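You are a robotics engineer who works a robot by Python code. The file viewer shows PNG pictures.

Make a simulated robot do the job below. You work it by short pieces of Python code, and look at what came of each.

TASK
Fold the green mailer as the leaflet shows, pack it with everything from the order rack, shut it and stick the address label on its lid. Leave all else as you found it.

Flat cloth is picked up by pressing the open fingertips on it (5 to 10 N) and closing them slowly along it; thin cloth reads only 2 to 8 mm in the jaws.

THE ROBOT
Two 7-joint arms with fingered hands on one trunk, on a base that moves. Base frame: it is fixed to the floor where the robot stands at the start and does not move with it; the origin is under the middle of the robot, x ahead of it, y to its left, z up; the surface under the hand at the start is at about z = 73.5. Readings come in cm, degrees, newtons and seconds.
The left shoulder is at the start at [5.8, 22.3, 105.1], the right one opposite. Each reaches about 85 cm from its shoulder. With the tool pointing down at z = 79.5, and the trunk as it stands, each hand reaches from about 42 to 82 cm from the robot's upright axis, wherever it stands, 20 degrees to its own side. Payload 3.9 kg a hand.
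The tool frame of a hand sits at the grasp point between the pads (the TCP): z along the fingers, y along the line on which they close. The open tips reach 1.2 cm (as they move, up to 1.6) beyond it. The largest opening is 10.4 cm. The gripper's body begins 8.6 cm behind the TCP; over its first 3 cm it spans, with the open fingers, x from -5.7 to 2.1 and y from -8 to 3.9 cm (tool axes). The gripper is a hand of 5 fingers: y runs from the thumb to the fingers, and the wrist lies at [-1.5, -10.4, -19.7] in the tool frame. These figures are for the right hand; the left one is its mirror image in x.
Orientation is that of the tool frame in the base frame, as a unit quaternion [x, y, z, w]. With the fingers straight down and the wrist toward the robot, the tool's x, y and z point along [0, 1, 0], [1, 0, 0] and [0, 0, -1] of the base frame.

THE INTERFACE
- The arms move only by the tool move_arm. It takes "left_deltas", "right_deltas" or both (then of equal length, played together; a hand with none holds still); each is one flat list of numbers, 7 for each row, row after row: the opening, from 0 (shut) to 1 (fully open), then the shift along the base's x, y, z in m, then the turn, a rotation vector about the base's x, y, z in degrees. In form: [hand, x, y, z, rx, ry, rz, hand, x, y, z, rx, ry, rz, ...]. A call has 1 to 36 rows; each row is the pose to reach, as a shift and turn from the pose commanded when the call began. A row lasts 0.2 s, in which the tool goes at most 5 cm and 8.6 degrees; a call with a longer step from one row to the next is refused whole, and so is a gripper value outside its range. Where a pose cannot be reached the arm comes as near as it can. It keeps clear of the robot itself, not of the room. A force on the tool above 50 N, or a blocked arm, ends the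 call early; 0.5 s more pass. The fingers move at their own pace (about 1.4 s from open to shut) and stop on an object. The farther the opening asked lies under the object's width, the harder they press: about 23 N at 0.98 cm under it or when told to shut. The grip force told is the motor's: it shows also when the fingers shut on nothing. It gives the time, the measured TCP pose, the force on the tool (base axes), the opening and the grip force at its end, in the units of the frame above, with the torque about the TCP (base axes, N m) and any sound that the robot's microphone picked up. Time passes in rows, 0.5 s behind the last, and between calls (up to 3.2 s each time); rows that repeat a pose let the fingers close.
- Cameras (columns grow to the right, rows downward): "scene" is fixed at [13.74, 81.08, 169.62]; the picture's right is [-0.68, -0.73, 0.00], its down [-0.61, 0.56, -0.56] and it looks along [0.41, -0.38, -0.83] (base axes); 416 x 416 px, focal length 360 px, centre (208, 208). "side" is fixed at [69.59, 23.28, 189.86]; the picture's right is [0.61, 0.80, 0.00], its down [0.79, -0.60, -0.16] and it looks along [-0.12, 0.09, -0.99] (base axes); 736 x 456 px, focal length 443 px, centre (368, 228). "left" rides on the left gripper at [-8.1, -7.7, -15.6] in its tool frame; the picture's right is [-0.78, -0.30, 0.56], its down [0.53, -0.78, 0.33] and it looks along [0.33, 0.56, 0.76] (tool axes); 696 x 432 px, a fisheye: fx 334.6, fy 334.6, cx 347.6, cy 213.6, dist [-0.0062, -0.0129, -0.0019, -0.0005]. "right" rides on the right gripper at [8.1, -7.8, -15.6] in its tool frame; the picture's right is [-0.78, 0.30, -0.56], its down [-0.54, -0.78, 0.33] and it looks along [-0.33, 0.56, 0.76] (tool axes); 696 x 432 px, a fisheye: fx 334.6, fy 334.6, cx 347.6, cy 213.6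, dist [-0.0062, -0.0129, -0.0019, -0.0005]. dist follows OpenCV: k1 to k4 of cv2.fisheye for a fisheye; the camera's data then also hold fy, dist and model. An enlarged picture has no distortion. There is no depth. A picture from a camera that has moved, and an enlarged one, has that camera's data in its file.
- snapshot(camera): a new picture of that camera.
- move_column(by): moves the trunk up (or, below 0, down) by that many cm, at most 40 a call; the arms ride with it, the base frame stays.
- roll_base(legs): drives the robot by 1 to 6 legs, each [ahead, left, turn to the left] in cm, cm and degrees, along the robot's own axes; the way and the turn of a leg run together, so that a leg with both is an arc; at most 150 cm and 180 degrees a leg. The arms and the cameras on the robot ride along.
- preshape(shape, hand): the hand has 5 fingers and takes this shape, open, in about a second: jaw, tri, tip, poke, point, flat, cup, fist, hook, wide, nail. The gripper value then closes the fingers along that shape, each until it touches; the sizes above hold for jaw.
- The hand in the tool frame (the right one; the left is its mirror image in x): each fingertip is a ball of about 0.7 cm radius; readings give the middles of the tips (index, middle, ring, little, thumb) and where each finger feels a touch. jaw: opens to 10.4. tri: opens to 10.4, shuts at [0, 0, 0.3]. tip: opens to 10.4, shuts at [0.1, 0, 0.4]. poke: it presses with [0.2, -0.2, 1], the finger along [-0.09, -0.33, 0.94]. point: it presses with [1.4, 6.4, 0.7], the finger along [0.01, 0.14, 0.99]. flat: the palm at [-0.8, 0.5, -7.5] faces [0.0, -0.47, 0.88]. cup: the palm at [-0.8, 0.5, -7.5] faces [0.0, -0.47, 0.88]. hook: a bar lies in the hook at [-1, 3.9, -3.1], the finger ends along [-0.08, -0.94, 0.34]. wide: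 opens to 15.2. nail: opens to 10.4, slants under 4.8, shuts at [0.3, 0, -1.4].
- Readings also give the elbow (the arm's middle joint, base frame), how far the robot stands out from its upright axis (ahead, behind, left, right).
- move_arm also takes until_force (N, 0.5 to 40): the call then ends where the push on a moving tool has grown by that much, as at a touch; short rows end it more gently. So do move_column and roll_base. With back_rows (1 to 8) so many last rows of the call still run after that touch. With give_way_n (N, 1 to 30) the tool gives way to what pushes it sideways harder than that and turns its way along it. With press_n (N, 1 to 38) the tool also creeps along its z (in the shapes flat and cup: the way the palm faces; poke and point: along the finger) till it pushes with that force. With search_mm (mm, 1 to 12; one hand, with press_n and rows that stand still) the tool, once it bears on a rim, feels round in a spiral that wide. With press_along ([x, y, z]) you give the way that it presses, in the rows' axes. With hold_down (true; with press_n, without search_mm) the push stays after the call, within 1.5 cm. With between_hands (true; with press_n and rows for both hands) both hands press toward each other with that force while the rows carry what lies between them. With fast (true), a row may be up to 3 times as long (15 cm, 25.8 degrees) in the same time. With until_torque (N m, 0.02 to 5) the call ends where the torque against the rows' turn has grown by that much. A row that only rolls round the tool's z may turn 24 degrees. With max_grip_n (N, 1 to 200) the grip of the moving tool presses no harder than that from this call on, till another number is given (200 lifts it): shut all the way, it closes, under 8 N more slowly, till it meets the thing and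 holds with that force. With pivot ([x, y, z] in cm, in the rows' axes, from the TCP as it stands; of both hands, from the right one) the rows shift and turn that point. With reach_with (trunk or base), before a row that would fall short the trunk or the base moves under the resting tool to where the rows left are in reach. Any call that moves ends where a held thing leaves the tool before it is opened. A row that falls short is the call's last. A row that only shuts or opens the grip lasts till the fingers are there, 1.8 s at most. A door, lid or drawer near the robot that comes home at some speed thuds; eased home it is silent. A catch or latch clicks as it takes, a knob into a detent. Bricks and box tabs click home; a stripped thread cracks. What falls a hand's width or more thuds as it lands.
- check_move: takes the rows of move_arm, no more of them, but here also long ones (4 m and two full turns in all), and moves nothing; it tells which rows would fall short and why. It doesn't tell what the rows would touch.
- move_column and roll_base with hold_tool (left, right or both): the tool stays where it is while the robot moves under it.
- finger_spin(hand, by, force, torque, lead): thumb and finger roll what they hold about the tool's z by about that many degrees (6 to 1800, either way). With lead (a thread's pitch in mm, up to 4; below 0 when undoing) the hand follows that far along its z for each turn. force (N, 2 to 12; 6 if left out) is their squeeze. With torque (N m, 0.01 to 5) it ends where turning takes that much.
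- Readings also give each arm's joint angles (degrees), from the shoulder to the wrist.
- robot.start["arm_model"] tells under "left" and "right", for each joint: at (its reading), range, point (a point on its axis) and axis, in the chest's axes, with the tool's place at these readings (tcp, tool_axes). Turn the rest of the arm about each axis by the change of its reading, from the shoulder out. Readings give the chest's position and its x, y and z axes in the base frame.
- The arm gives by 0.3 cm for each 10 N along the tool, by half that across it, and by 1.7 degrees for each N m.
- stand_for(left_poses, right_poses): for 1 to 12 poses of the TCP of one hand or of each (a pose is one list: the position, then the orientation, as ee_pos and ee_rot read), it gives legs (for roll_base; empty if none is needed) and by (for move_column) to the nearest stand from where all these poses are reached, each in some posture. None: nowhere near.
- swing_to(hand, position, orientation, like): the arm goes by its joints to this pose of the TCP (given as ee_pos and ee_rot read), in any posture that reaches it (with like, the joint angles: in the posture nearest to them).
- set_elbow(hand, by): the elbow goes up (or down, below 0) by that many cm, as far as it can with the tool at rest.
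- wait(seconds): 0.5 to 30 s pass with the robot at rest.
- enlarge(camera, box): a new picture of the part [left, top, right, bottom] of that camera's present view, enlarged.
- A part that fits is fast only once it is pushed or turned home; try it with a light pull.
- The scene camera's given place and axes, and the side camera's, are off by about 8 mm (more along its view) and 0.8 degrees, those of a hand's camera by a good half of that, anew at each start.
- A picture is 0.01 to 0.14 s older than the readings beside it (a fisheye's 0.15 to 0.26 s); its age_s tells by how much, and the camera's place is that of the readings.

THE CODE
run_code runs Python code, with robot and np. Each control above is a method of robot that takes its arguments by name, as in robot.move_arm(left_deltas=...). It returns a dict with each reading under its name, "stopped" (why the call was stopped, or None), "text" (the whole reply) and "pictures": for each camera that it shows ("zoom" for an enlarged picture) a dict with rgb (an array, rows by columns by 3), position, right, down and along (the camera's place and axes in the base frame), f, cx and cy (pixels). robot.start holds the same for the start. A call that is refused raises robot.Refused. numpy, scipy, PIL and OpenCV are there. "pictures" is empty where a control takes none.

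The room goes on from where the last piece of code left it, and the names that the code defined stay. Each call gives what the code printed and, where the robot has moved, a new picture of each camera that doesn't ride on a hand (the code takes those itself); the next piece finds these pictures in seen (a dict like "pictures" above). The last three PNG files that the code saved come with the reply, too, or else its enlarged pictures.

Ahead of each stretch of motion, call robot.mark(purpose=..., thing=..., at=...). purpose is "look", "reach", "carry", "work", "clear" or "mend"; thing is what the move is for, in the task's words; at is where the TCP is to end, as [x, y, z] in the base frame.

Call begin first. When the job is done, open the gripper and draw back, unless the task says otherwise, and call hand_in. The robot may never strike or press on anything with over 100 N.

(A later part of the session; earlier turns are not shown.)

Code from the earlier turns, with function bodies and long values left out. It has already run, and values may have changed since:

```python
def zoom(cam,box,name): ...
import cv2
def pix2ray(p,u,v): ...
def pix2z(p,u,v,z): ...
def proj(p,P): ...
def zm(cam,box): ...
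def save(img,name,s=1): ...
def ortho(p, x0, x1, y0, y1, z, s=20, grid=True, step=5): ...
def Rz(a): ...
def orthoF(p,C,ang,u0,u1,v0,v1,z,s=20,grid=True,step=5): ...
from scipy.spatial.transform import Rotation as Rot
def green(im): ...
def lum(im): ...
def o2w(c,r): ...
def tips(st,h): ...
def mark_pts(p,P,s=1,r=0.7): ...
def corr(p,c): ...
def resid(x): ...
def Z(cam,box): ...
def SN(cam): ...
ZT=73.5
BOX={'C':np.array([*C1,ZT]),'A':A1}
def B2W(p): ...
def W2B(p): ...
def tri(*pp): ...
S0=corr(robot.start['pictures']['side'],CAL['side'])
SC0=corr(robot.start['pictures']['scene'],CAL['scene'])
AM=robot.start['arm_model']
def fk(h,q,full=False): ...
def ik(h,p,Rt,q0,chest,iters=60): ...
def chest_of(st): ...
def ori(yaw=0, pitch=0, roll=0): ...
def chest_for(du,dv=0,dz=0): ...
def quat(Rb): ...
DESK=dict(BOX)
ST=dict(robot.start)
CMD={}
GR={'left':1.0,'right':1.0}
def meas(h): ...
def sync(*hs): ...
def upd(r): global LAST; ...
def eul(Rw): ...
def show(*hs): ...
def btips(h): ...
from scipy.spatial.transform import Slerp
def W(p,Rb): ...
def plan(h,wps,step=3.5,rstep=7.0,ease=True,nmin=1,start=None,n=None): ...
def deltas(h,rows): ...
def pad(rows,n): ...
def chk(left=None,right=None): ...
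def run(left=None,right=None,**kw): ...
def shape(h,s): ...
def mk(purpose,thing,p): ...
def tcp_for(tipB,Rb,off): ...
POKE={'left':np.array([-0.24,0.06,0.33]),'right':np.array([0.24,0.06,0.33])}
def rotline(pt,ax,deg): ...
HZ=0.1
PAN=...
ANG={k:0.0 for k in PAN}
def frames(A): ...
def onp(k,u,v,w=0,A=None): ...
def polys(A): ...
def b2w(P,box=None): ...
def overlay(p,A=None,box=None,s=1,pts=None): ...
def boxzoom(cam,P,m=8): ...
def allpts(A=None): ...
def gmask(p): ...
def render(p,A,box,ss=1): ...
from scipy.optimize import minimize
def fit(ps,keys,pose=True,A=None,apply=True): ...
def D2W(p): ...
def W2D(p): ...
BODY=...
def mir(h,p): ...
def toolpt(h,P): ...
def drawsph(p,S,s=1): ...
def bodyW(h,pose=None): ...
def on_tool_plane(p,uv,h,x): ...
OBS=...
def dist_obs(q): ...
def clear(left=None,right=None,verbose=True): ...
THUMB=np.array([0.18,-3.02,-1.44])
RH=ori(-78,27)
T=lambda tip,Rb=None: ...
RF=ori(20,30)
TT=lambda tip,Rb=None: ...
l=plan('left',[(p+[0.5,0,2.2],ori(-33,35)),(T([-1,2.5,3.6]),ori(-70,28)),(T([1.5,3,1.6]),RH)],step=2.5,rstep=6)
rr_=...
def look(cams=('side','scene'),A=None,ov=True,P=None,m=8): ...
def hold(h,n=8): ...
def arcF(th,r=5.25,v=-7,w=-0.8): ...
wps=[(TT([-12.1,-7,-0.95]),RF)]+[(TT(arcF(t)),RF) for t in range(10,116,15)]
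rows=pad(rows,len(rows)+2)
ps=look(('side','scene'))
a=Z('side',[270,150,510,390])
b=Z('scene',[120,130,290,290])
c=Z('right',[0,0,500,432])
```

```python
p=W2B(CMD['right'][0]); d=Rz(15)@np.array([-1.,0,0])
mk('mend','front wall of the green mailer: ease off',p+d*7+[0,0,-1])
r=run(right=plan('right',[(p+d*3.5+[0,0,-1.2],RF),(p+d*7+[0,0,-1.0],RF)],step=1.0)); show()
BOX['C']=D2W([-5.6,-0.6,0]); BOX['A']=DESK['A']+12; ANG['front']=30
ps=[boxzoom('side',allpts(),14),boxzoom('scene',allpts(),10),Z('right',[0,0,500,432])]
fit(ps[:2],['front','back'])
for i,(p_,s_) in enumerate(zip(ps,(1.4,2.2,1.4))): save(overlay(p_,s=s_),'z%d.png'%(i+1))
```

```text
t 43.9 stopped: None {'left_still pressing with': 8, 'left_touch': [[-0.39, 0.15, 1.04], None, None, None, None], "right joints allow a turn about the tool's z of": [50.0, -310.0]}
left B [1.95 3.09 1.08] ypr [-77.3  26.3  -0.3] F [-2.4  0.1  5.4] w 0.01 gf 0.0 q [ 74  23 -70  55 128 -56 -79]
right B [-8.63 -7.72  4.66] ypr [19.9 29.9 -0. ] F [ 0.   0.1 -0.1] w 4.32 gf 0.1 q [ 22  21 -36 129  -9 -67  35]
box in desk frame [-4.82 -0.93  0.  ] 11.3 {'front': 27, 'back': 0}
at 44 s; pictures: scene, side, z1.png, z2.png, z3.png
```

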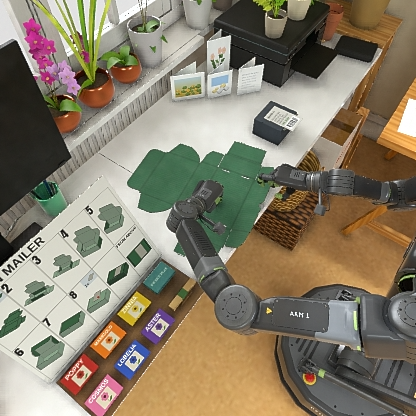

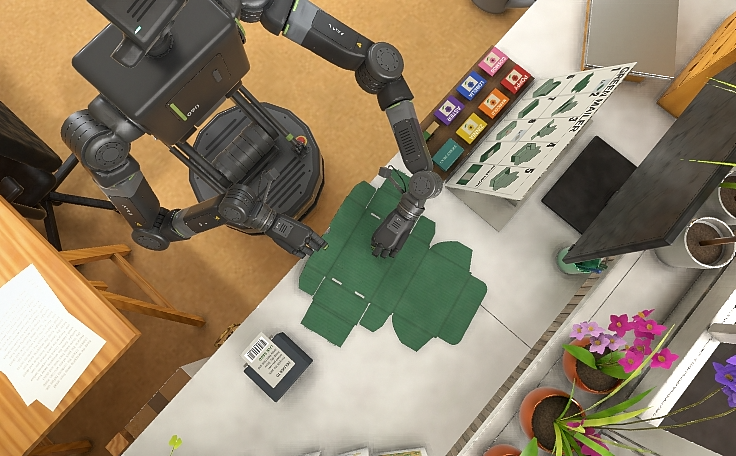

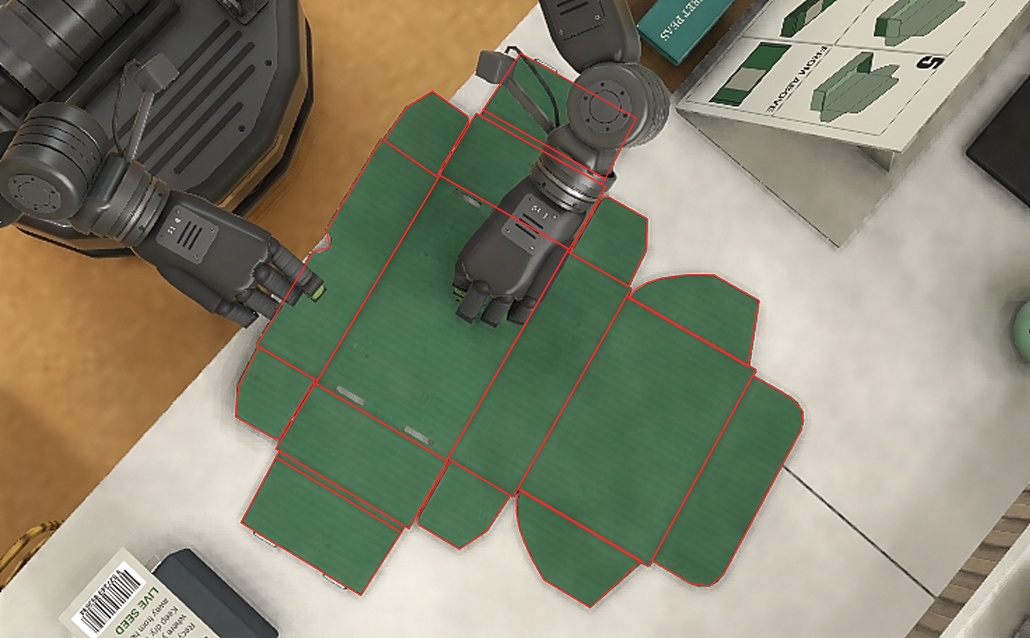

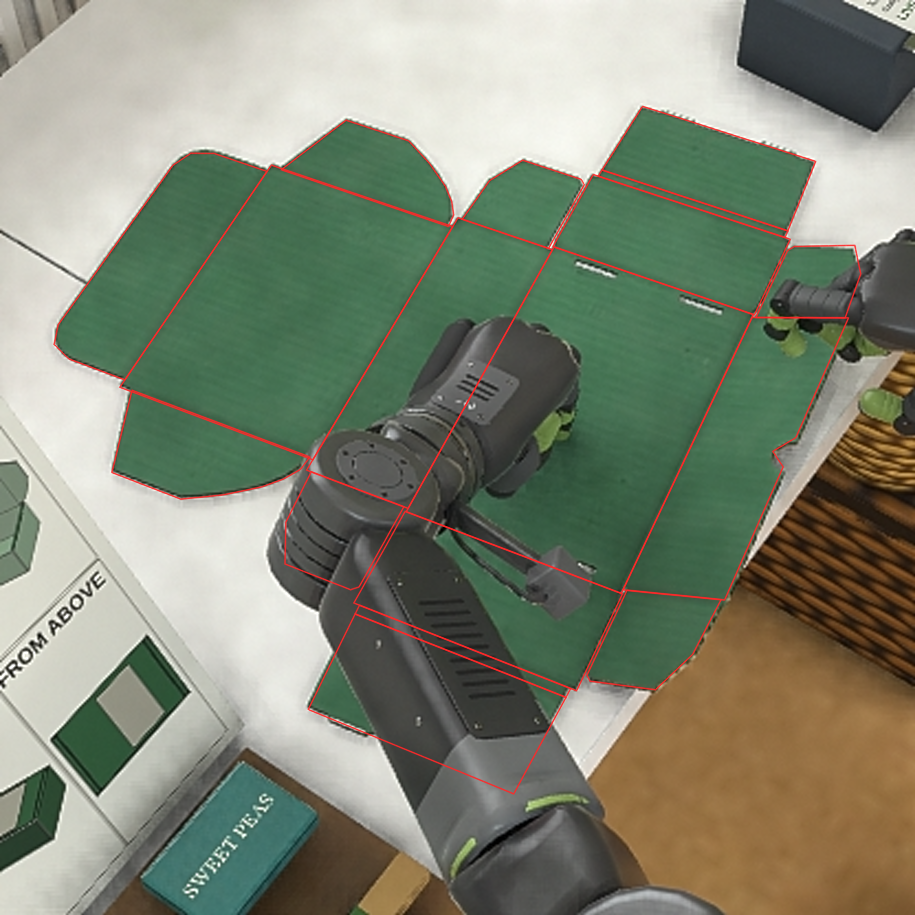

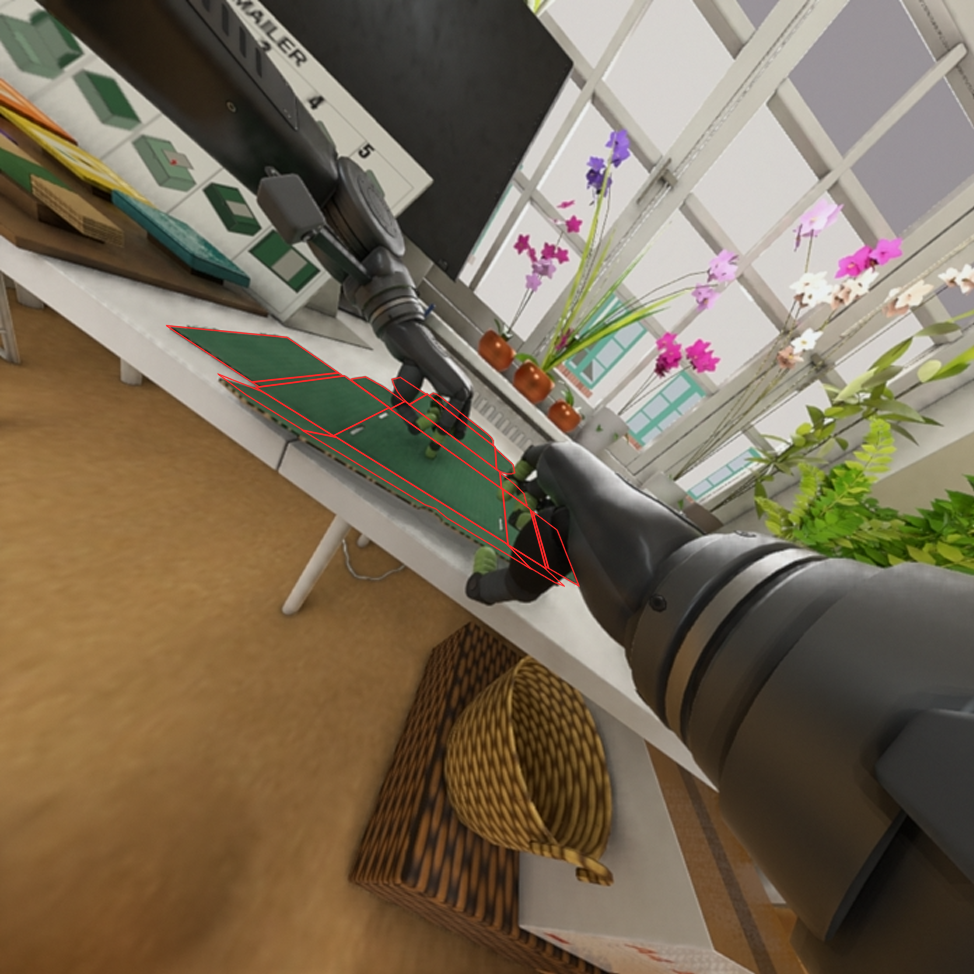

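```python
def frames(A):
    T={}
    for k,(par,pt,ax,poly) in PAN.items():
        T[k]=rotline((6.68,0,0),(0,1,0),A.get('tiltB',0))@rotline((-6.68,0,0),(0,-1,0),A.get('tiltF',0)) if par is None else T[par]@rotline(pt,ax,A.get(k,0))
    return T
ANG.update(tiltB=0,tiltF=0,back=0)
A_=dict(ANG,front=45,tiltB=10,back=10)
B_,bx=fit([a,b],['front','tiltB','back'],A=A_,apply=False)
save(overlay(a,B_,bx,1.4),'z1.png'); save(overlay(c,B_,bx,1.5),'z2.png')
show(); print(W2B([*ST['robot x, y, heading'][:2],0]))
```

```text
box in desk frame [-5.   -0.25  0.  ] 9.0 {'front': 47, 'tiltB': 12, 'back': 12}
t 43.9 stopped: None {'left_still pressing with': 8, 'left_touch': [[-0.39, 0.15, 1.04], None, None, None, None], "right joints allow a turn about the tool's z of": [50.0, -310.0]}
left B [1.08 2.84 1.08] ypr [-95.8  26.3  -0.3] F [-2.3  0.8  5.4] w 0.01 gf 0.0 q [ 74  23 -70  55 128 -56 -79]
right B [-12.37  -4.06   4.66] ypr [ 1.4 29.9 -0. ] F [ 0.   0.1 -0.1] w 4.32 gf 0.1 q [ 22  21 -36 129  -9 -67  35]
[-59.1983751   12.71056964 -73.5       ]
at 44 s; pictures: z1.png, z2.png
```

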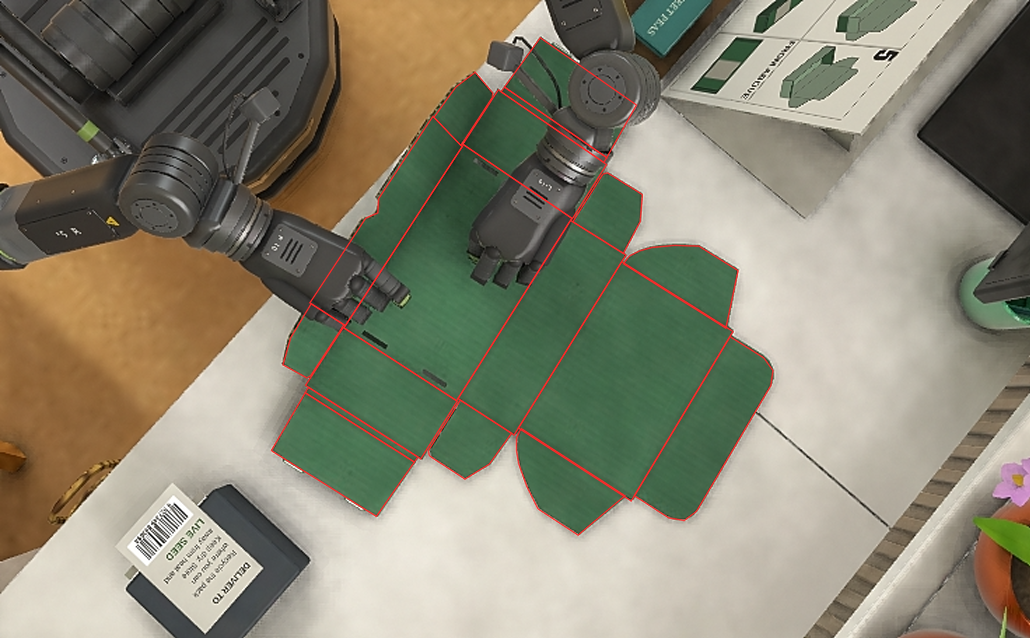

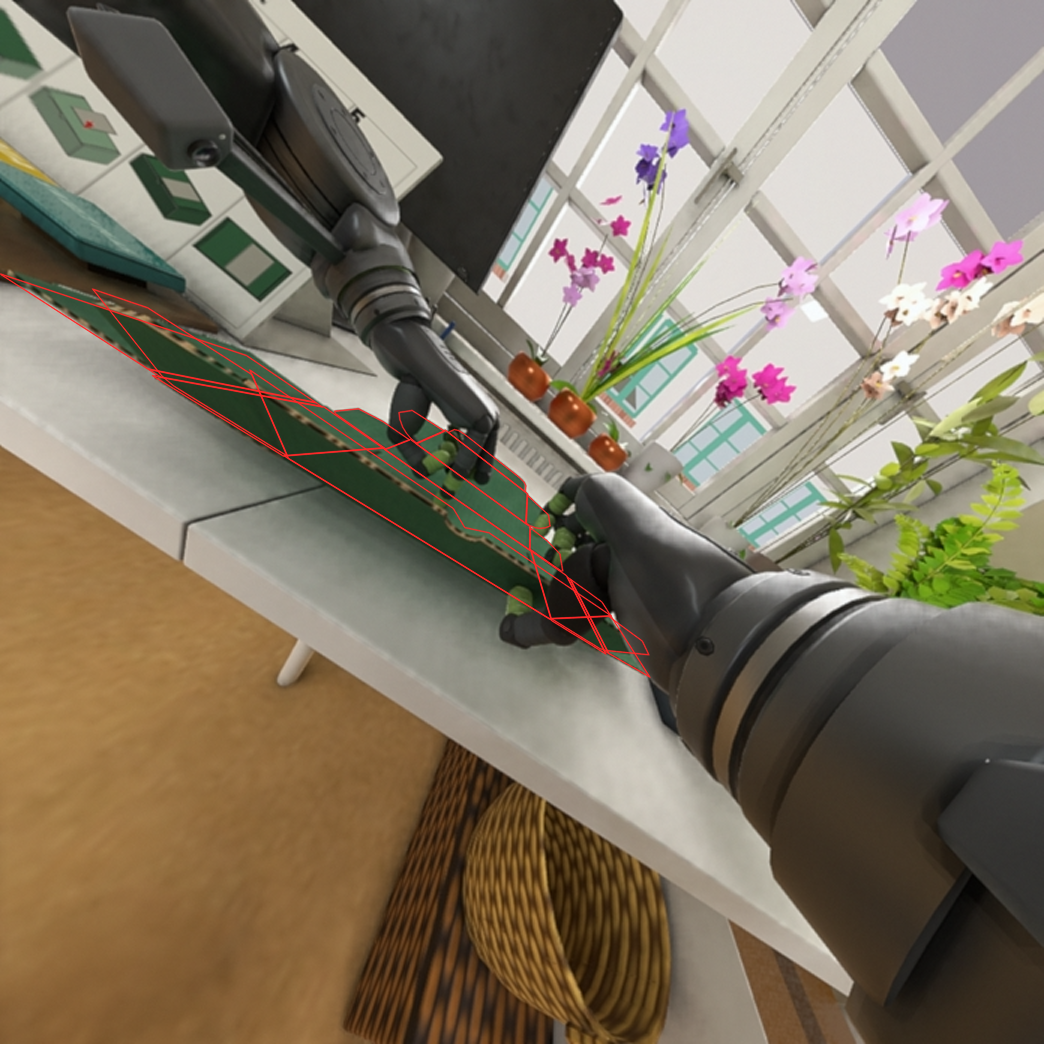

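```python
def chain(pts,rs,k=2):
    out=[]
    for i in range(len(pts)-1):
        for t in np.arange(k)/k: out.append((np.array(pts[i])*(1-t)+np.array(pts[i+1])*t,rs[i]*(1-t)+rs[i+1]*t))
    return out+[(np.array(pts[-1],float),rs[-1])]
FR=[1.05,0.85,0.78,0.7]
CURL={'m':chain([(-0.3,2.7,-7.5),(-0.1,2.8,-3),(-0.2,0,-3.2),(-0.9,-0.5,-4.7)],FR),'r':chain([(-2.4,2.4,-7.8),(-2.2,2.5,-3.4),(-2.2,-0.1,-3.7),(-2.5,-0.63,-5.5)],FR),'l':chain([(-4.4,2,-8.2),(-4.1,2.1,-3.9),(-3.8,-0.3,-4.3),(-3.6,-0.83,-6.1)],FR)}
TRr=[1.45,1.2,0.9,0.7]
SH={'nail':dict(CURL,i=chain([(1.8,2.5,-7.8),(1.7,5.2,-4.1),(1.1,4.2,-1.9),(0.07,2.7,-1.37)],FR),t=chain([(0.5,-3.7,-9.7),(0.5,-4.4,-5.5),(1.0,-5.3,-2.2),(0.18,-3.02,-1.44)],TRr)),
    'poke':dict(CURL,i=chain([(1.8,2.5,-7.8),(1.2,2.0,-3.3),(0.6,0.9,-1.2),(0.24,0.06,0.33)],FR),t=chain([(0.5,-3.7,-9.7),(1,-4.3,-5.8),(1.3,-2.6,-3.6),(0.68,-0.29,-4.08)],TRr))}
def model(h,shp):
    names=[];C=[];Rr=[]
    for j,(c,r) in enumerate(BODY): names.append('b%d'%j); C.append(c); Rr.append(r)
    for k,v in SH[shp].items():
        for j,(c,r) in enumerate(v): names.append(k+str(j)); C.append(c); Rr.append(r)
    return names,mir(h,np.array(C,float)),np.array(Rr)
def pandist(P,A,skip=()):
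    T=frames(A); out={}
    for k,(par,pt,ax,poly) in PAN.items():
        if k in skip: continue
        Q=(P-T[k][:3,3])@T[k][:3,:3]; pl=np.array(poly); a=pl; b=np.roll(pl,-1,0); e=b-a
        w=Q[:,None,:2]-a[None]; t=np.clip((w*e).sum(-1)/(e*e).sum(-1),0,1); d=np.linalg.norm(w-t[...,None]*e,axis=-1).min(1)
        cr=((a[None,:,1]>Q[:,None,1])!=(b[None,:,1]>Q[:,None,1]))&(Q[:,None,0]<a[None,:,0]+e[None,:,0]*(Q[:,None,1]-a[None,:,1])/np.where(e[:,1]==0,1e-9,e[:,1])[None])
        d=np.where(cr.sum(1)%2==1,0,d); out[k]=np.hypot(d,Q[:,2]-HZ)-0.1
    return out
def obsdist(Pw):
    d=(Pw-DESK['C'])@Rz(DESK['A']); out={}
    for k,(lo,hi) in OBS.items(): out[k]=np.linalg.norm(np.maximum(0,np.maximum(np.array(lo)-d,d-np.array(hi))),axis=1)
    n=np.array([-26,15.3])/np.hypot(26,15.3); a=np.maximum.reduce([0*d[:,0],(d[:,0]+1.7)*n[0]+d[:,2]*n[1],d[:,2]-26.5,d[:,0]-18]); out['leaflet']=np.hypot(a,np.maximum(0,np.maximum(27.1-d[:,1],d[:,1]-69)))
    return out
def gaps(h,shp,pB,Rb,A,ignore=(),other=None,top=4,skip=()):
    names,C,Rr=model(h,shp); P=pB+C@Rb.T; keep=np.array([n not in ignore for n in names]); res=[]
    D=pandist(P,A,skip); D.update(obsdist(b2w(P)))
    if other is not None:
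        n2,C2,R2=model(other[0],other[1]); P2=other[2]+C2@other[3].T; D['other']=(np.linalg.norm(P[:,None]-P2[None],axis=-1)-R2).min(1)
    for k,d in D.items():
        g=np.where(keep,d-Rr,99); j=g.argmin(); res.append((round(float(g[j]),2),k,names[j]))
    return sorted(res)[:top]
def chestD(du,dv,hd,dz=0):
    cp,cR=chest_of(robot.start); o=D2W([du,dv,0]); o[2]=0; M=Rz(DESK['A']+hd)
    return o+M@(cp-np.array([-0.15,-0.28,0]))+np.array([0,0,dz]),M@cR
def Ry(a): return Rot.from_euler('y',a,degrees=True).as_matrix()
def Rx(a): return Rot.from_euler('x',a,degrees=True).as_matrix()
ch=chestD(-52,-4,5)
RH=ori(-35,33); pH=tcp_for([-2,-1,0.85],RH,POKE['left'])
oth=('left','poke',pH,RH)
for th in (0,30,60,90,120,130):
    A=dict(ANG,back=th); print(th,'holder',gaps('left','poke',pH,RH,A,('i6','i5'),top=3))
    tip=onp('lid',19.0,-13.6,-0.8,A) if th else np.array([19,-13.6,1.1]); A=A if th else dict(ANG,tiltF=7)
    best=[]
    for yaw in (55,65,75,85):
        for pit in (18,28,38):
            for lag in (0,20,35,50,65):
                if lag>th: continue
                Rb=Ry(-(th-lag))@ori(yaw,pit); pB=tcp_for(tip,Rb,THUMB)
                g=gaps('right','nail',pB,Rb,A,('t6','t5'),oth,2)
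                if g[0][0]<0.1: continue
                q,ep,er,pts=ik('right',*W(pB,Rb),[60,25,-40,60,70,-70,-30],ch,40)
                if ep<0.3 and er<1: best.append((g[0][0],yaw,pit,lag,g,q.round().astype(int).tolist()))
    for b_ in sorted(best,reverse=True)[:6]: print('   ',b_[1:])
```

```text
0 holder [(1.15, 'front', 't2'), (1.6, 'floor', 't4'), (1.8, 'desk', 't4')]
30 holder [(1.15, 'front', 't2'), (1.6, 'floor', 't4'), (1.8, 'desk', 't4')]
    (65, 28, 0, [(0.22, 'wingR', 't3'), (0.98, 'cards', 'b1')], [51, 21, -23, 67, 100, -55, -96])
    (55, 28, 0, [(0.13, 'wingR', 't3'), (0.91, 'disp', 'b0')], [47, 22, -23, 73, 99, -44, -90])
    (85, 18, 0, [(0.1, 'lid', 'i6'), (0.2, 'wingR', 't3')], [62, 21, -32, 61, 92, -69, -97])
    (75, 18, 0, [(0.1, 'lid', 'i6'), (0.24, 'wingR', 't3')], [58, 23, -31, 67, 91, -60, -89])
    (65, 18, 0, [(0.1, 'lid', 'i6'), (0.23, 'wingR', 't3')], [54, 24, -30, 72, 89, -51, -81])
    (55, 18, 0, [(0.1, 'lid', 'i6'), (0.14, 'wingR', 't4')], [50, 25, -30, 77, 84, -41, -71])
60 holder [(1.15, 'front', 't2'), (1.6, 'floor', 't4'), (1.8, 'desk', 't4')]
    (85, 38, 0, [(0.23, 'wingR', 't3'), (0.72, 'disp', 'b8')], [48, 25, -19, 73, 114, -73, -133])
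    (75, 28, 0, [(0.23, 'wingR', 't3'), (1.02, 'lid', 'i6')], [42, 27, -20, 84, 111, -54, -125])
    (65, 38, 20, [(0.23, 'wingR', 't3'), (0.74, 'disp', 'b0')], [43, 23, -15, 79, 112, -58, -108])
    (75, 38, 20, [(0.19, 'wingR', 't3'), (1.22, 'lid', 'i6')], [48, 24, -18, 74, 111, -68, -110])
    (75, 28, 20, [(0.17, 'wingR', 't3'), (0.38, 'lid', 'i6')], [49, 28, -23, 82, 102, -59, -99])
    (85, 28, 0, [(0.16, 'wingR', 't3'), (1.02, 'lid', 'i6')], [46, 29, -24, 83, 107, -60, -125])
90 holder [(1.15, 'front', 't2'), (1.6, 'floor', 't4'), (1.8, 'desk', 't4')]
    (75, 28, 20, [(0.17, 'wingR', 't3'), (0.38, 'lid', 'i6')], [31, 34, -18, 100, 118, -47, -134])
120 holder [(1.15, 'front', 't2'), (1.6, 'floor', 't4'), (1.72, 'lid', 'l0')]
130 holder [(-0.4, 'lid', 'l0'), (1.15, 'front', 't2'), (1.53, 'back', 'l2')]
at 44 s; pictures: none, as the robot has not moved
```

```python
def search(h,shp,tip,off,A,R0,ignore,other,ch,seed,n=1500,spread=35,capown=None,top=5,skip=(),reach=True):
    rng=np.random.default_rng(0); c=[]
    for i in range(n):
        rv=rng.normal(size=3)*spread*rng.uniform(0.2,1); Rb=Rot.from_rotvec(rv,degrees=True).as_matrix()@R0; pB=tcp_for(tip,Rb,off)
        g=gaps(h,shp,pB,Rb,A,ignore,other,3,skip); c.append((min(g[0][0],1.5)-0.004*np.linalg.norm(rv),rv,Rb,pB,g))
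    c.sort(key=lambda a:-a[0]); out=[]
    for sc,rv,Rb,pB,g in c[:60]:
        q,ep,er,pts=ik(h,*W(pB,Rb),seed,ch,40)
        if ep<0.3 and er<1:
            out.append((Rb,pB)); print('   ypr',eul(Rz(BOX['A'])@Rb).round(),'y',Rb[:,1].round(2),'z',Rb[:,2].round(2),g,q.round().astype(int).tolist())
            if len(out)>=top: break
    return out
for th in (90,120):
  for uv in ((19.0,-13.6),(22,-13.9)):
    A=dict(ANG,back=th); print(th,uv)
    search('right','nail',onp('lid',*uv,-0.8,A),THUMB,A,Ry(-(th-35))@ori(80,30),('t6','t5','t4','t3'),oth,ch,[40,30,-20,90,110,-50,-120])
```

```text
90 (19.0, -13.6)
   ypr [-153.  -53.  -80.] y [-0.9   0.42 -0.14] z [ 0.44  0.89 -0.1 ] [(1.23, 'wingR', 't2'), (2.18, 'cards', 'b0'), (2.46, 'disp', 'b8')] [52, 27, -22, 70, 118, -101, -170]
   ypr [159.  -5. -75.] y [-0.9   0.43 -0.02] z [ 0.42  0.87 -0.26] [(1.18, 'wingR', 't2'), (1.45, 'disp', 'b8'), (2.71, 'cards', 'b0')] [55, 28, -25, 70, 119, -101, -159]
   ypr [126.  27. -86.] y [-0.9   0.44  0.03] z [ 0.44  0.89 -0.06] [(1.1, 'disp', 'b8'), (1.22, 'wingR', 't2'), (1.41, 'cards', 'b0')] [51, 26, -20, 67, 123, -101, -165]
   ypr [-147.  -65.  -69.] y [-0.82  0.47 -0.32] z [ 0.54  0.83 -0.15] [(1.07, 'wingR', 't2'), (1.58, 'disp', 'b8'), (3.2, 'lid', 'i6')] [48, 29, -19, 80, 109, -94, -170]
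   ypr [156. -41. -58.] y [-0.47  0.81 -0.34] z [ 0.86  0.33 -0.4 ] [(0.96, 'wingR', 't2'), (1.02, 'lid', 'i6'), (2.58, 'disp', 'b8')] [49, 42, -35, 107, 86, -60, -122]
90 (22, -13.9)
   ypr [-153.  -53.  -80.] y [-0.9   0.42 -0.14] z [ 0.44  0.89 -0.1 ] [(1.52, 'wingR', 't2'), (2.61, 'disp', 'b8'), (3.8, 'lid', 'i6')] [54, 28, -21, 72, 120, -101, -166]
   ypr [-154.  -48.  -84.] y [-0.93  0.36 -0.07] z [ 0.36  0.93 -0.07] [(1.61, 'wingR', 't2'), (1.84, 'cards', 'b0'), (3.39, 'disp', 'b8')] [56, 26, -21, 65, 123, -106, -167]
   ypr [159.  -5. -75.] y [-0.9   0.43 -0.02] z [ 0.42  0.87 -0.26] [(1.47, 'wingR', 't2'), (2.42, 'disp', 'b8'), (3.81, 'lid', 'i6')] [58, 29, -25, 71, 120, -101, -155]
   ypr [-11. 165. -81.] y [-0.9   0.44  0.04] z [0.44 0.88 0.15] [(1.4, 'cards', 'b0'), (1.41, 'wingR', 't2'), (1.94, 'disp', 'b8')] [49, 23, -14, 66, 129, -102, -169]
   ypr [128.  29. -63.] y [-0.88  0.43  0.22] z [ 0.32  0.86 -0.39] [(1.34, 'wingR', 'r4'), (2.84, 'disp', 'b8'), (3.39, 'lid', 'l3')] [62, 28, -28, 65, 124, -104, -140]
120 (19.0, -13.6)
   ypr [-144.  -51.  -38.] y [-0.79  0.02 -0.61] z [ 0.4   0.77 -0.5 ] [(1.1, 'wingR', 't2'), (3.36, 'lid', 'l4'), (4.62, 'tuck', 'l4')] [57, 43, -39, 99, 100, -95, -170]
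   ypr [-145. -102.   -5.] y [ 0.12  0.19 -0.98] z [0.81 0.55 0.2 ] [(0.75, 'wingR', 't2'), (0.85, 'earBR', 'i5'), (1.43, 'sideR', 'i2')] [23, 51, -33, 124, 46, -34, -170]
   ypr [ 35.  52. -12.] y [0.41 0.49 0.77] z [ 0.72  0.35 -0.6 ] [(0.4, 'wingR', 't2'), (1.77, 'lid', 'i0'), (2.05, 'tuck', 'i0')] [21, 45, -22, 122, 56, -20, -19]
   ypr [52. 56. 12.] y [0.48 0.32 0.81] z [ 0.42  0.73 -0.54] [(0.42, 'wingR', 't2'), (1.06, 'disp', 'b0'), (4.59, 'lid', 'm4')] [26, 43, -19, 107, 121, -32, -56]
   ypr [-158.  -70.  -45.] y [-0.57  0.49 -0.66] z [ 0.78  0.58 -0.24] [(0.23, 'wingR', 't2'), (1.67, 'disp', 'b8'), (2.06, 'lid', 'l4')] [36, 47, -27, 116, 89, -67, -156]
120 (22, -13.9)
   ypr [-142.  -64.  -61.] y [-0.83  0.34 -0.44] z [ 0.46  0.86 -0.22] [(1.35, 'disp', 'b8'), (1.46, 'wingR', 't2'), (3.69, 'lid', 'l4')] [42, 39, -20, 99, 112, -93, -168]
   ypr [-144.  -51.  -38.] y [-0.79  0.02 -0.61] z [ 0.4   0.77 -0.5 ] [(1.43, 'wingR', 'm5'), (3.61, 'lid', 'l4'), (4.11, 'tuck', 'l4')] [55, 43, -33, 103, 100, -100, -167]
   ypr [-162.  -50.  -60.] y [-0.82  0.44 -0.38] z [ 0.56  0.77 -0.32] [(1.21, 'wingR', 't2'), (2.53, 'disp', 'b8'), (2.62, 'lid', 'l3')] [42, 43, -22, 104, 110, -87, -156]
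   ypr [-158.  -39.  -62.] y [-0.93  0.23 -0.29] z [ 0.33  0.87 -0.36] [(1.16, 'wingR', 'm5'), (2.55, 'disp', 'b8'), (3.56, 'lid', 'l3')] [50, 38, -25, 92, 115, -103, -160]
   ypr [-172.  -30.  -55.] y [-0.91  0.29 -0.29] z [ 0.4   0.77 -0.5 ] [(1.12, 'wingR', 'm5'), (2.54, 'lid', 'l3'), (2.8, 'tuck', 'l3')] [53, 40, -29, 97, 112, -99, -150]
at 44 s; pictures: none, as the robot has not moved
```

```python
for nm,uv in [('card1 L',(172,101)),('card1 R',(205,97)),('card2 L',(207,97)),('card2 R',(232,95)),('card3 L',(237,95)),('card3 R',(261,88)),('disp far L bottom',(252,133)),('disp near L bottom',(278,144))]:
    print(nm,W2D(pix2z(SC0,*uv,ZT)).round(1))
pr=ps[2]
print('leg foot',W2D(pix2z(pr,290/1.4,608/1.4,0)).round(1),'leg2',W2D(pix2z(pr,130/1.4,382/1.4,0)).round(1))
S1=SN('side'); print('basket rim',W2D(pix2z(S0,228,330,35)).round(), W2D(pix2z(SC0,283,232,0)).round(), W2D(pix2z(SC0,255,232,0)).round())
OBS['cards']=([22,-60,0],[42,-23,14])
def optR(h,shp,tip,off,A,R0,ignore,other,ch,seed,wrot=0.004,want=1.2,Rpref=None,skip=(),own=None):
    sh=ch[1]@np.array(AM[h]['point'][1])+ch[0]
    def cost(rv):
        Rb=Rot.from_rotvec(rv,degrees=True).as_matrix()@R0; pB=tcp_for(tip,Rb,off)
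        g=gaps(h,shp,pB,Rb,A,ignore,other,6,skip); c=sum(max(0,(want if k in PAN else 2.5 if k!='desk' else want)-d)**2 for d,k,n in g)
        c+=0.3*max(0,np.linalg.norm(B2W(pB+Rb@mir(h,BODY[0][0]))-sh)-59)**2
        c+=(wrot*np.linalg.norm(rv))**2*10
        return c
    x=minimize(cost,np.zeros(3),method='Nelder-Mead',options=dict(initial_simplex=np.vstack([np.zeros(3),np.eye(3)*12]),xatol=0.5,fatol=1e-3)).x
    Rb=Rot.from_rotvec(x,degrees=True).as_matrix()@R0; pB=tcp_for(tip,Rb,off)
    q,ep,er,pts=ik(h,*W(pB,Rb),seed,ch,60)
    print('   y',Rb[:,1].round(2),'z',Rb[:,2].round(2),'rot',np.linalg.norm(x).round(),gaps(h,shp,pB,Rb,A,ignore,other,3,skip),q.round().astype(int).tolist(),round(ep,1),'elb',W2D(pts[3]).round())
    return Rb,pB,q
ch=chestD(-51,-4,5)
RH=ori(-28,33); pH=tcp_for([-2.8,0,0.85],RH,POKE['left']); oth=('left','poke',pH,RH)
def stateB(th):
    e=min(1,th/22); return dict(ANG,back=th,lid=11*e,wingR=10*e)
CU,CV=20.3,-13.8
Rb=Ry(-8)@ori(75,25); q=[60,25,-40,60,70,-70,-30]; prev=8; KN=[]
for th in (8,25,45,65,85,100,118):
    A=stateB(th); print(th,gaps('left','poke',pH,RH,A,('i6','i5'),top=2))
    Rb,pB,q=optR('right','nail',onp('wingR',CU,CV,-0.8,A),THUMB,A,Ry(-(th-prev)*0.8)@Rb,('t6','t5','t4','t3'),oth,ch,q,want=1.0); prev=th; KN.append((th,pB,Rb))
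```

```text
card1 L [ 38.2 -27.7   0. ]
card1 R [ 28.9 -37.2   0. ]
card2 L [ 28.3 -37.6   0. ]
card2 R [ 20.7 -44.4   0. ]
card3 L [ 19.1 -45.6  -0. ]
card3 R [ 13.4 -54.9  -0. ]
disp far L bottom [  3.  -30.8   0. ]
disp near L bottom [ -7.5 -31.5   0. ]
leg foot [  6.1  10.4 -73.5] leg2 [ 36.1 109.4 -73.5]
basket rim [-26. -50. -38.] [-17. -45. -74.] [ -4. -36. -74.]
8 [(0.62, 'front', 't2'), (1.61, 'floor', 'i4')]
   y [0.22 0.85 0.48] z [ 0.39  0.37 -0.84] rot 10.0 [(1.0, 'lid', 'i6'), (1.13, 'wingR', 'i6'), (3.45, 'desk', 't2')] [62, 17, -28, 49, 94, -64, -88] 0.0 elb [-16. -32.  14.]
25 [(0.62, 'front', 't2'), (1.61, 'floor', 'i4')]
   y [0.11 0.85 0.52] z [ 0.57  0.37 -0.73] rot 0.0 [(1.08, 'lid', 'i6'), (1.19, 'wingR', 'i6'), (3.2, 'tuck', 'r2')] [54, 22, -25, 70, 94, -58, -88] 0.0 elb [-19. -35.  11.]
45 [(0.62, 'front', 't2'), (1.61, 'floor', 'i4')]
   y [-0.07  0.85  0.52] z [ 0.76  0.38 -0.53] rot 2.0 [(1.01, 'lid', 'i6'), (1.12, 'wingR', 'r4'), (2.99, 'tuck', 'r2')] [44, 25, -19, 86, 96, -52, -99] 0.0 elb [-24. -37.   8.]
65 [(0.62, 'front', 't2'), (1.61, 'floor', 'i4')]
   y [-0.24  0.86  0.46] z [ 0.87  0.4  -0.29] rot 2.0 [(0.99, 'wingR', 'r4'), (1.0, 'lid', 'i6'), (2.53, 'disp', 'b0')] [33, 25, -12, 98, 103, -51, -117] 0.0 elb [-28. -38.   5.]
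85 [(0.62, 'front', 't2'), (1.61, 'floor', 'i4')]
   y [-0.32  0.93  0.18] z [ 0.93  0.34 -0.11] rot 13.0 [(0.77, 'lid', 'i6'), (0.91, 'wingR', 'r4'), (2.0, 'tuck', 'l2')] [24, 27, -9, 110, 99, -49, -133] 0.0 elb [-33. -39.   4.]
100 [(0.62, 'front', 't2'), (1.61, 'floor', 'i4')]
   y [-0.17  0.98 -0.11] z [0.98 0.18 0.04] rot 16.0 [(0.17, 'lid', 'i6'), (0.72, 'wingR', 'r4'), (1.39, 'tuck', 'l2')] [13, 29, -10, 122, 80, -39, -137] 0.0 elb [-38. -41.   3.]
118 [(0.62, 'front', 't2'), (1.61, 'floor', 'i4')]
   y [ 0.1   0.77 -0.64] z [ 0.99 -0.    0.16] rot 36.0 [(0.85, 'wingR', 't2'), (0.86, 'lid', 'i6'), (2.45, 'disp', 'b8')] [4, 26, -16, 134, 28, -43, -130] 0.0 elb [-43. -39.   2.]
at 44 s; pictures: none, as the robot has not moved
```

```python
OBS['cards']=([26,-60,0],[42,-27,14]); OBS['disp']=([-11.3,-43,0],[3.0,-30,8.6])
def armgap(h,q,ch):
    p,Rt,pts,_=fk(h,q,True); pts=pts@ch[1].T+ch[0]
    P=np.array([pts[3]+(pts[5]-pts[3])*t for t in (0,.2,.4,.6,.8,1)]); Rr=np.array([6.5,5,4.8,4.6,4.6,5])
    return sorted((round(float((d-Rr).min()),1),k) for k,d in obsdist(P).items())[:2]
for dz in (0,8):
    ch=chestD(-50,-6,8,dz); print('dz',dz)
    CU,CV=21.3,-13.9
    Rb=Ry(-8)@ori(72,27); q=[60,25,-50,60,70,-70,-30]; prev=8; KN=[]
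    for th in (8,25,45,65,85,100,118):
        A=stateB(th)
        Rb,pB,q=optR('right','nail',onp('wingR',CU,CV,-0.8,A),THUMB,A,Ry(-(th-prev)*0.85)@Rb,('t6','t5','t4','t3'),oth,ch,q,want=1.0); prev=th; KN.append((th,pB,Rb)); print('      ',th,armgap('right',q,ch))
    q,ep,er,pts=ik('left',*W(pH,RH),[48,31,-61,122,19,-67,40],ch); print('left',q.round(),ep,W2D(pts[3]).round(),W2D(pts[5]).round(),armgap('left',q,ch))
```

```text
dz 0
   y [0.24 0.84 0.48] z [ 0.32  0.4  -0.86] rot 4.0 [(1.03, 'lid', 'i6'), (1.12, 'wingR', 'i6'), (2.69, 'tuck', 'i6')] [63, 19, -32, 49, 98, -63, -84] 0.0 elb [-14. -33.  14.]
       8 [(-0.4, 'disp'), (5.7, 'cards')]
   y [0.11 0.84 0.53] z [ 0.53  0.4  -0.75] rot 0.0 [(1.14, 'lid', 'i6'), (1.18, 'wingR', 'r4'), (2.45, 'tuck', 'i6')] [55, 26, -28, 72, 97, -56, -83] 0.0 elb [-17. -37.  12.]
       25 [(-0.6, 'disp'), (5.3, 'desk')]
   y [-0.05  0.84  0.54] z [ 0.72  0.4  -0.56] rot 0.0 [(1.01, 'lid', 'i6'), (1.04, 'wingR', 'r4'), (2.29, 'tuck', 'i6')] [45, 30, -22, 89, 98, -48, -92] 0.0 elb [-21. -40.   9.]
       45 [(-0.4, 'disp'), (3.3, 'desk')]
   y [-0.23  0.84  0.49] z [ 0.86  0.42 -0.3 ] rot 2.0 [(0.99, 'wingR', 'r4'), (1.03, 'lid', 'i6'), (2.28, 'tuck', 'i6')] [32, 30, -14, 102, 104, -45, -112] 0.0 elb [-26. -41.   6.]
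       65 [(-0.6, 'disp'), (3.9, 'desk')]
   y [-0.37  0.9   0.22] z [ 0.91  0.4  -0.08] rot 11.0 [(0.98, 'wingR', 'r4'), (1.04, 'lid', 'i6'), (2.36, 'tuck', 'r2')] [21, 31, -8, 113, 104, -46, -134] 0.0 elb [-31. -42.   4.]
       85 [(0.5, 'disp'), (4.9, 'desk')]
   y [-0.36  0.92  0.18] z [ 0.93  0.37 -0.07] rot 12.0 [(0.28, 'wingR', 'r4'), (0.55, 'lid', 'i6'), (1.16, 'tuck', 'l2')] [13, 32, -5, 121, 102, -44, -134] 0.0 elb [-35. -43.   4.]
       100 [(1.6, 'disp'), (6.6, 'desk')]
   y [-0.35  0.93  0.08] z [ 0.93  0.36 -0.06] rot 14.0 [(-0.29, 'wingR', 'r4'), (-0.06, 'lid', 'r2'), (0.15, 'tuck', 'l2')] [3, 33, -3, 127, 98, -43, -139] 0.0 elb [-40. -45.   4.]
       118 [(1.8, 'disp'), (7.9, 'desk')]
left [ 29.  28. -64. 129. -23. -63.  55.] 0.0005211029488300226 [-38.  32.   4.] [-26.   6.  12.] [(9.6, 'desk'), (12.8, 'rack')]
dz 8
   y [0.29 0.82 0.49] z [ 0.46  0.33 -0.83] rot 14.0 [(0.99, 'lid', 'i6'), (1.05, 'wingR', 'i6'), (2.41, 'tuck', 'i6')] [54, 18, -31, 49, 99, -49, -95] 0.0 elb [-17. -33.  18.]
       8 [(2.8, 'disp'), (9.0, 'cards')]
   y [0.16 0.82 0.54] z [ 0.65  0.33 -0.68] rot 0.0 [(1.05, 'lid', 'i6'), (1.1, 'wingR', 'i6'), (2.16, 'tuck', 'i6')] [45, 24, -27, 71, 99, -42, -97] 0.0 elb [-21. -37.  16.]
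       25 [(2.8, 'disp'), (9.6, 'desk')]
   y [-0.03  0.82  0.57] z [ 0.83  0.34 -0.44] rot 1.0 [(1.02, 'lid', 'i6'), (1.06, 'wingR', 'i6'), (2.1, 'tuck', 'i6')] [33, 24, -18, 85, 105, -39, -116] 0.0 elb [-26. -38.  13.]
       45 [(1.6, 'disp'), (8.6, 'desk')]
   y [-0.22  0.83  0.51] z [ 0.89  0.39 -0.25] rot 6.0 [(0.99, 'lid', 'i6'), (1.05, 'wingR', 'i6'), (2.18, 'tuck', 'i6')] [24, 23, -11, 94, 111, -46, -133] 0.0 elb [-30. -38.  11.]
       65 [(1.0, 'disp'), (8.1, 'desk')]
   y [-0.46  0.89 -0.08] z [ 0.84  0.4  -0.37] rot 38.0 [(0.9, 'wingR', 'r4'), (1.48, 'lid', 'l3'), (1.67, 'tuck', 'l2')] [28, 40, -22, 109, 92, -53, -128] 0.0 elb [-28. -46.  16.]
       85 [(7.5, 'disp'), (12.6, 'desk')]
   y [-0.69  0.68 -0.26] z [ 0.72  0.6  -0.35] rot 21.0 [(0.93, 'wingR', 't2'), (2.04, 'lid', 'l3'), (2.35, 'tuck', 'l3')] [29, 44, -23, 109, 101, -66, -147] 0.0 elb [-28. -48.  17.]
       100 [(8.3, 'disp'), (13.9, 'desk')]
   y [-0.68  0.5  -0.53] z [ 0.71  0.63 -0.32] rot 14.0 [(0.97, 'wingR', 't2'), (2.02, 'lid', 'l4'), (2.5, 'disp', 'b8')] [22, 49, -23, 117, 92, -64, -158] 0.0 elb [-31. -50.  18.]
       118 [(9.2, 'disp'), (16.1, 'desk')]
left [ 20.  27. -62. 116. -34. -49.  61.] 0.00010373863737432323 [-43.  31.  10.] [-26.   6.  12.] [(9.6, 'desk'), (16.3, 'rack')]
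at 44 s; pictures: none, as the robot has not moved
```

```python
ch=chestD(-49,-6,8,8)
Rend=KN[-1][2]; Rst=ori(80,22)
sl=Slerp([8,118],Rot.from_matrix([Rst,Rend])); print('total turn',np.degrees((Rot.from_matrix(Rend)*Rot.from_matrix(Rst).inv()).magnitude()))
q=[54,18,-31,49,99,-49,-95]; KN2=[]
for th,s_ in ((8,8),(25,30),(45,54),(65,76),(85,95),(100,107),(118,118)):
    A=stateB(th)
    Rb,pB,q=optR('right','nail',onp('wingR',CU,CV,-0.8,A),THUMB,A,sl(s_).as_matrix(),('t6','t5','t4','t3'),oth,ch,q,want=0.9,wrot=0.006); KN2.append((th,pB,Rb)); print('      ',th,armgap('right',q,ch),'wrist D',W2D(B2W(pB+Rb@np.array(BODY[0][0]))).round())
```

```text
total turn 105.79215527261918
   y [0.27 0.85 0.46] z [ 0.4   0.34 -0.85] rot 21.0 [(0.85, 'lid', 'i6'), (0.95, 'wingR', 'i6'), (2.45, 'tuck', 'i6')] [55, 19, -33, 49, 98, -53, -92] 0.0 elb [-15. -33.  19.]
       8 [(3.4, 'disp'), (7.6, 'cards')] wrist D [ 14. -25.  15.]
   y [-0.13  0.94  0.31] z [ 0.31  0.34 -0.89] rot 2.0 [(0.94, 'lid', 'i6'), (0.97, 'wingR', 'r4'), (1.79, 'tuck', 'l2')] [64, 20, -38, 49, 98, -74, -101] 0.0 elb [-13. -34.  23.]
       25 [(7.6, 'disp'), (7.9, 'cards')] wrist D [ 16. -24.  22.]
   y [-0.41  0.9   0.16] z [ 0.48  0.36 -0.8 ] rot 0.0 [(1.12, 'wingR', 't2'), (1.52, 'lid', 'i6'), (1.98, 'tuck', 'l3')] [58, 29, -37, 71, 97, -74, -109] 0.0 elb [-15. -38.  21.]
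       45 [(6.7, 'disp'), (13.7, 'cards')] wrist D [ 12. -25.  26.]
   y [-0.6   0.8  -0.05] z [ 0.63  0.43 -0.65] rot 1.0 [(0.89, 'wingR', 't2'), (2.07, 'lid', 'l4'), (2.39, 'tuck', 'l3')] [50, 37, -35, 90, 97, -72, -121] 0.0 elb [-19. -43.  20.]
       65 [(7.2, 'disp'), (13.6, 'desk')] wrist D [  6. -26.  27.]
   y [-0.7   0.67 -0.23] z [ 0.69  0.56 -0.46] rot 5.0 [(0.88, 'wingR', 't2'), (2.47, 'lid', 'l4'), (2.89, 'tuck', 'l3')] [39, 43, -30, 103, 100, -69, -139] 0.0 elb [-23. -47.  19.]
       85 [(8.7, 'disp'), (13.4, 'desk')] wrist D [  0. -29.  26.]
   y [-0.72  0.57 -0.38] z [ 0.69  0.61 -0.38] rot 3.0 [(0.87, 'wingR', 't2'), (2.43, 'lid', 'l4'), (2.87, 'tuck', 'l4')] [32, 47, -28, 111, 98, -67, -149] 0.0 elb [-26. -49.  19.]
       100 [(9.6, 'disp'), (14.6, 'desk')] wrist D [ -4. -30.  25.]
   y [-0.68  0.5  -0.53] z [ 0.71  0.63 -0.32] rot 0.0 [(0.97, 'wingR', 't2'), (2.02, 'lid', 'l4'), (2.5, 'disp', 'b8')] [22, 52, -26, 119, 93, -60, -158] 0.0 elb [-30. -51.  20.]
       118 [(9.5, 'disp'), (16.7, 'desk')] wrist D [ -9. -30.  23.]
at 44 s; pictures: none, as the robot has not moved
```

```python
def base_leg(du,dv,hd):
    x,y,h0=ST['robot x, y, heading']; tgt=D2W([du,dv,0]); h1=DESK['A']+hd; dth=h1-h0
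    d=Rz(-(h0+dth/2))@np.array([tgt[0]-x,tgt[1]-y,0]); k=np.sinc(np.radians(dth)/2/np.pi)
    return [float(d[0]/k),float(d[1]/k),float(dth)]
def before_drive(pB,Rb,du,dv,hd,dz=0):
    x,y,h0=ST['robot x, y, heading']; tgt=D2W([du,dv,0]); M=Rz(h0-(DESK['A']+hd)); p,Rw=W(pB,Rb)
    p2=M@(p-[tgt[0],tgt[1],0])+[x,y,-dz]; return W2B(p2),Rz(-BOX['A'])@M@Rw
RP=ori(-60,24)
ped=lambda th,r=5.2:onp('front',-6.68-r,1.0,0.8,{'front':th})
R0_=KN2[0][2]; tip0=np.array([19.8,-18.5,10.0])
pS,RS=before_drive(tcp_for(tip0,R0_,THUMB),R0_,-49,-6,8,8); pS[2]+=3
print(pS,eul(Rz(BOX['A'])@RS))
pl=W2B(CMD['left'][0]); Rl=Rz(-BOX['A'])@CMD['left'][1]
l=plan('left',[(pl+[-0.5,0,3],Rl),(T([-6,2,7],ori(-75,25)),ori(-75,25)),(T(ped(27)+[0,0,3],RP),RP)],step=2.5,rstep=5)
rr_=plan('right',[([-9,-11,8],ori(25,28)),(pS,RS)],step=3,rstep=6)
clear(l,rr_); chk(l,rr_); print(base_leg(-49,-6,8))
for p_,R_,g_ in rr_[::2]: print(gaps('right','nail',W2B(p_),Rz(-BOX['A'])@R_,ANG,top=2))
```

```text
[  2.98834921 -15.83465823   5.19637068] [ 56.34746425  28.18670823 -14.10277319]
left end q [ 70.  39. -77. 117.  32. -42.  41.] elbow D [-36.  41.  19.] ikerr 0.0
right end q [ 61.  33. -41.  66. 104. -54. -76.] elbow D [-37. -39.  15.] ikerr 0.0
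near: {('right', 'disp'): (3.5, 11, 1)} arms (14.4, 6, 5, 5)
check: every row is in reach
left fingertips at the last pose, as now bent (base frame): [[49.2, 26.5, 79.2], [48.0, 28.8, 83.6], [48.5, 30.4, 84.2], [48.9, 31.6, 84.8], [47.3, 27.4, 83.1]]
right fingertips at the last pose, as now bent (base frame): [[68.3, 18.2, 81.2], [68.0, 13.7, 82.8], [69.3, 12.8, 83.7], [70.1, 12.2, 84.6], [67.9, 12.9, 78.6]]
[15.937424571748462, -7.037801871930558, 8.35305301383615]
[(2.87, 'front', 't6'), (4.39, 'desk', 't6')]
[(3.56, 'front', 't6'), (3.95, 'earFR', 't6')]
[(4.0, 'earFR', 't5'), (4.11, 'front', 't5')]
[(3.45, 'earFR', 't4'), (5.04, 'front', 't4')]
[(4.58, 'earFR', 't4'), (5.28, 'sideR', 't4')]
[(3.8, 'innerR', 't4'), (4.0, 'desk', 't4')]
at 44 s; pictures: scene, side
```

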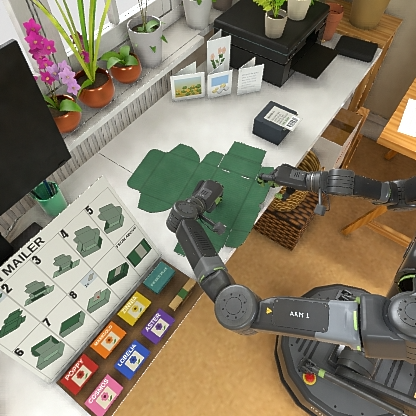

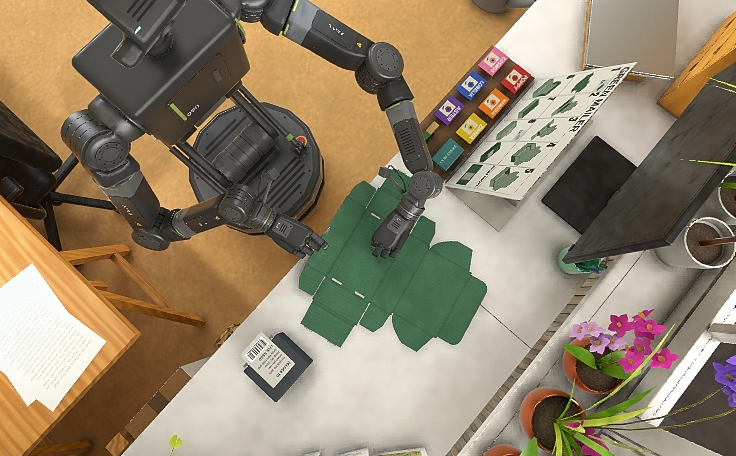

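```python
mk('reach','back wall and lid of the green mailer',tcp_for(tip0,R0_,THUMB))
r=upd(robot.move_column(by=8)); sync(); show(); print(ST['chest position'],ST['chest axes'])
pS,RS=before_drive(tcp_for(tip0,R0_,THUMB),R0_,-49,-6,8,0); pS[2]+=1
l=plan('left',[(T(ped(27)+[0,0,3],RP),RP)],step=2.0,rstep=5)
rr_=plan('right',[(pS,RS)],step=2.5,rstep=6)
clear(l,rr_)
if 'every row' in chk(l,rr_):
    r=run(l,rr_); show()
    if not r['stopped']:
        r=upd(robot.roll_base(legs=[base_leg(-49,-6,8)],hold_tool='left')); sync(); show(); print(W2D([*ST['robot x, y, heading'][:2],0]),ST['robot x, y, heading'])
ps=look(); fit(ps,['front'])
```

```text
t 45.5 stopped: None {}
left B [1.09 2.76 8.57] ypr [-96.   26.1   0. ] F [0.1 0.8 0.4] w 0.01 gf 0.0 q [ 60   7 -29  39  89 -75 -82]
right B [-12.31  -4.22  12.3 ] ypr [ 1.5 29.9  0.2] F [-0.2 -0.  -0.6] w 4.32 gf 0.1 q [ 13  10 -27 123  -7 -62  20]
[-0.8, 18.84, 113.95] [[0.9797, 0.1876, -0.0703], [-0.1881, 0.9822, 0.0], [0.069, 0.0132, 0.9975]]
left end q [ 26.  16. -35. 103.  37. -50. -11.] elbow D [-49.  30.  11.] ikerr 0.0
right end q [ 59.  27. -41.  51. 107. -56. -86.] elbow D [-37. -36.  24.] ikerr 0.0
near: {} arms (11.4, 3, 5, 5)
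check: every row is in reach
left fingertips at the last pose, as now bent (base frame): [[49.1, 26.5, 79.7], [47.9, 28.8, 84.2], [48.4, 30.5, 84.8], [48.7, 31.7, 85.3], [47.2, 27.4, 83.7]]
right fingertips at the last pose, as now bent (base frame): [[68.0, 18.2, 87.4], [67.8, 13.6, 89.0], [69.1, 12.7, 89.9], [69.9, 12.2, 90.7], [67.7, 12.9, 84.8]]
t 48.2 stopped: None {"left joints allow a turn about the tool's z of": [200.0, -40.0], "right joints allow a turn about the tool's z of": [30.0, -30.0]}
left B [-10.96   1.32   6.45] ypr [-60.1  24.   -0.1] F [-0.4 -0.5  0.1] w 0.01 gf 0.1 q [ 24  13 -31 103  37 -53 -14]
right B [  2.85 -15.97  11.56] ypr [ 56.6  28.3 -14. ] F [-0.2 -0.9  0.2] w 4.32 gf 0.1 q [ 58  26 -38  52 104 -58 -85]
t 52.5 stopped: None {}
left B [-10.67   1.51   6.61] ypr [-59.7  23.7   0.1] F [ 0.3 -0.  -0.7] w 0.01 gf 0.1 q [  4  24 -34 130  34 -54 -13]
right B [ 21.68 -15.27  11.55] ypr [ 64.9  28.1 -14.1] F [0.4 0.1 0. ] w 4.32 gf 0.0 q [ 58  26 -38  52 104 -58 -85]
[-48.87413117  -5.48683164 -73.5       ] [17.36, 16.7, 19.4]
box in desk frame [-4.8  -0.91  0.  ] 11.1 {'front': 27}
at 52 s; pictures: scene, side, z1.png, z2.png
```

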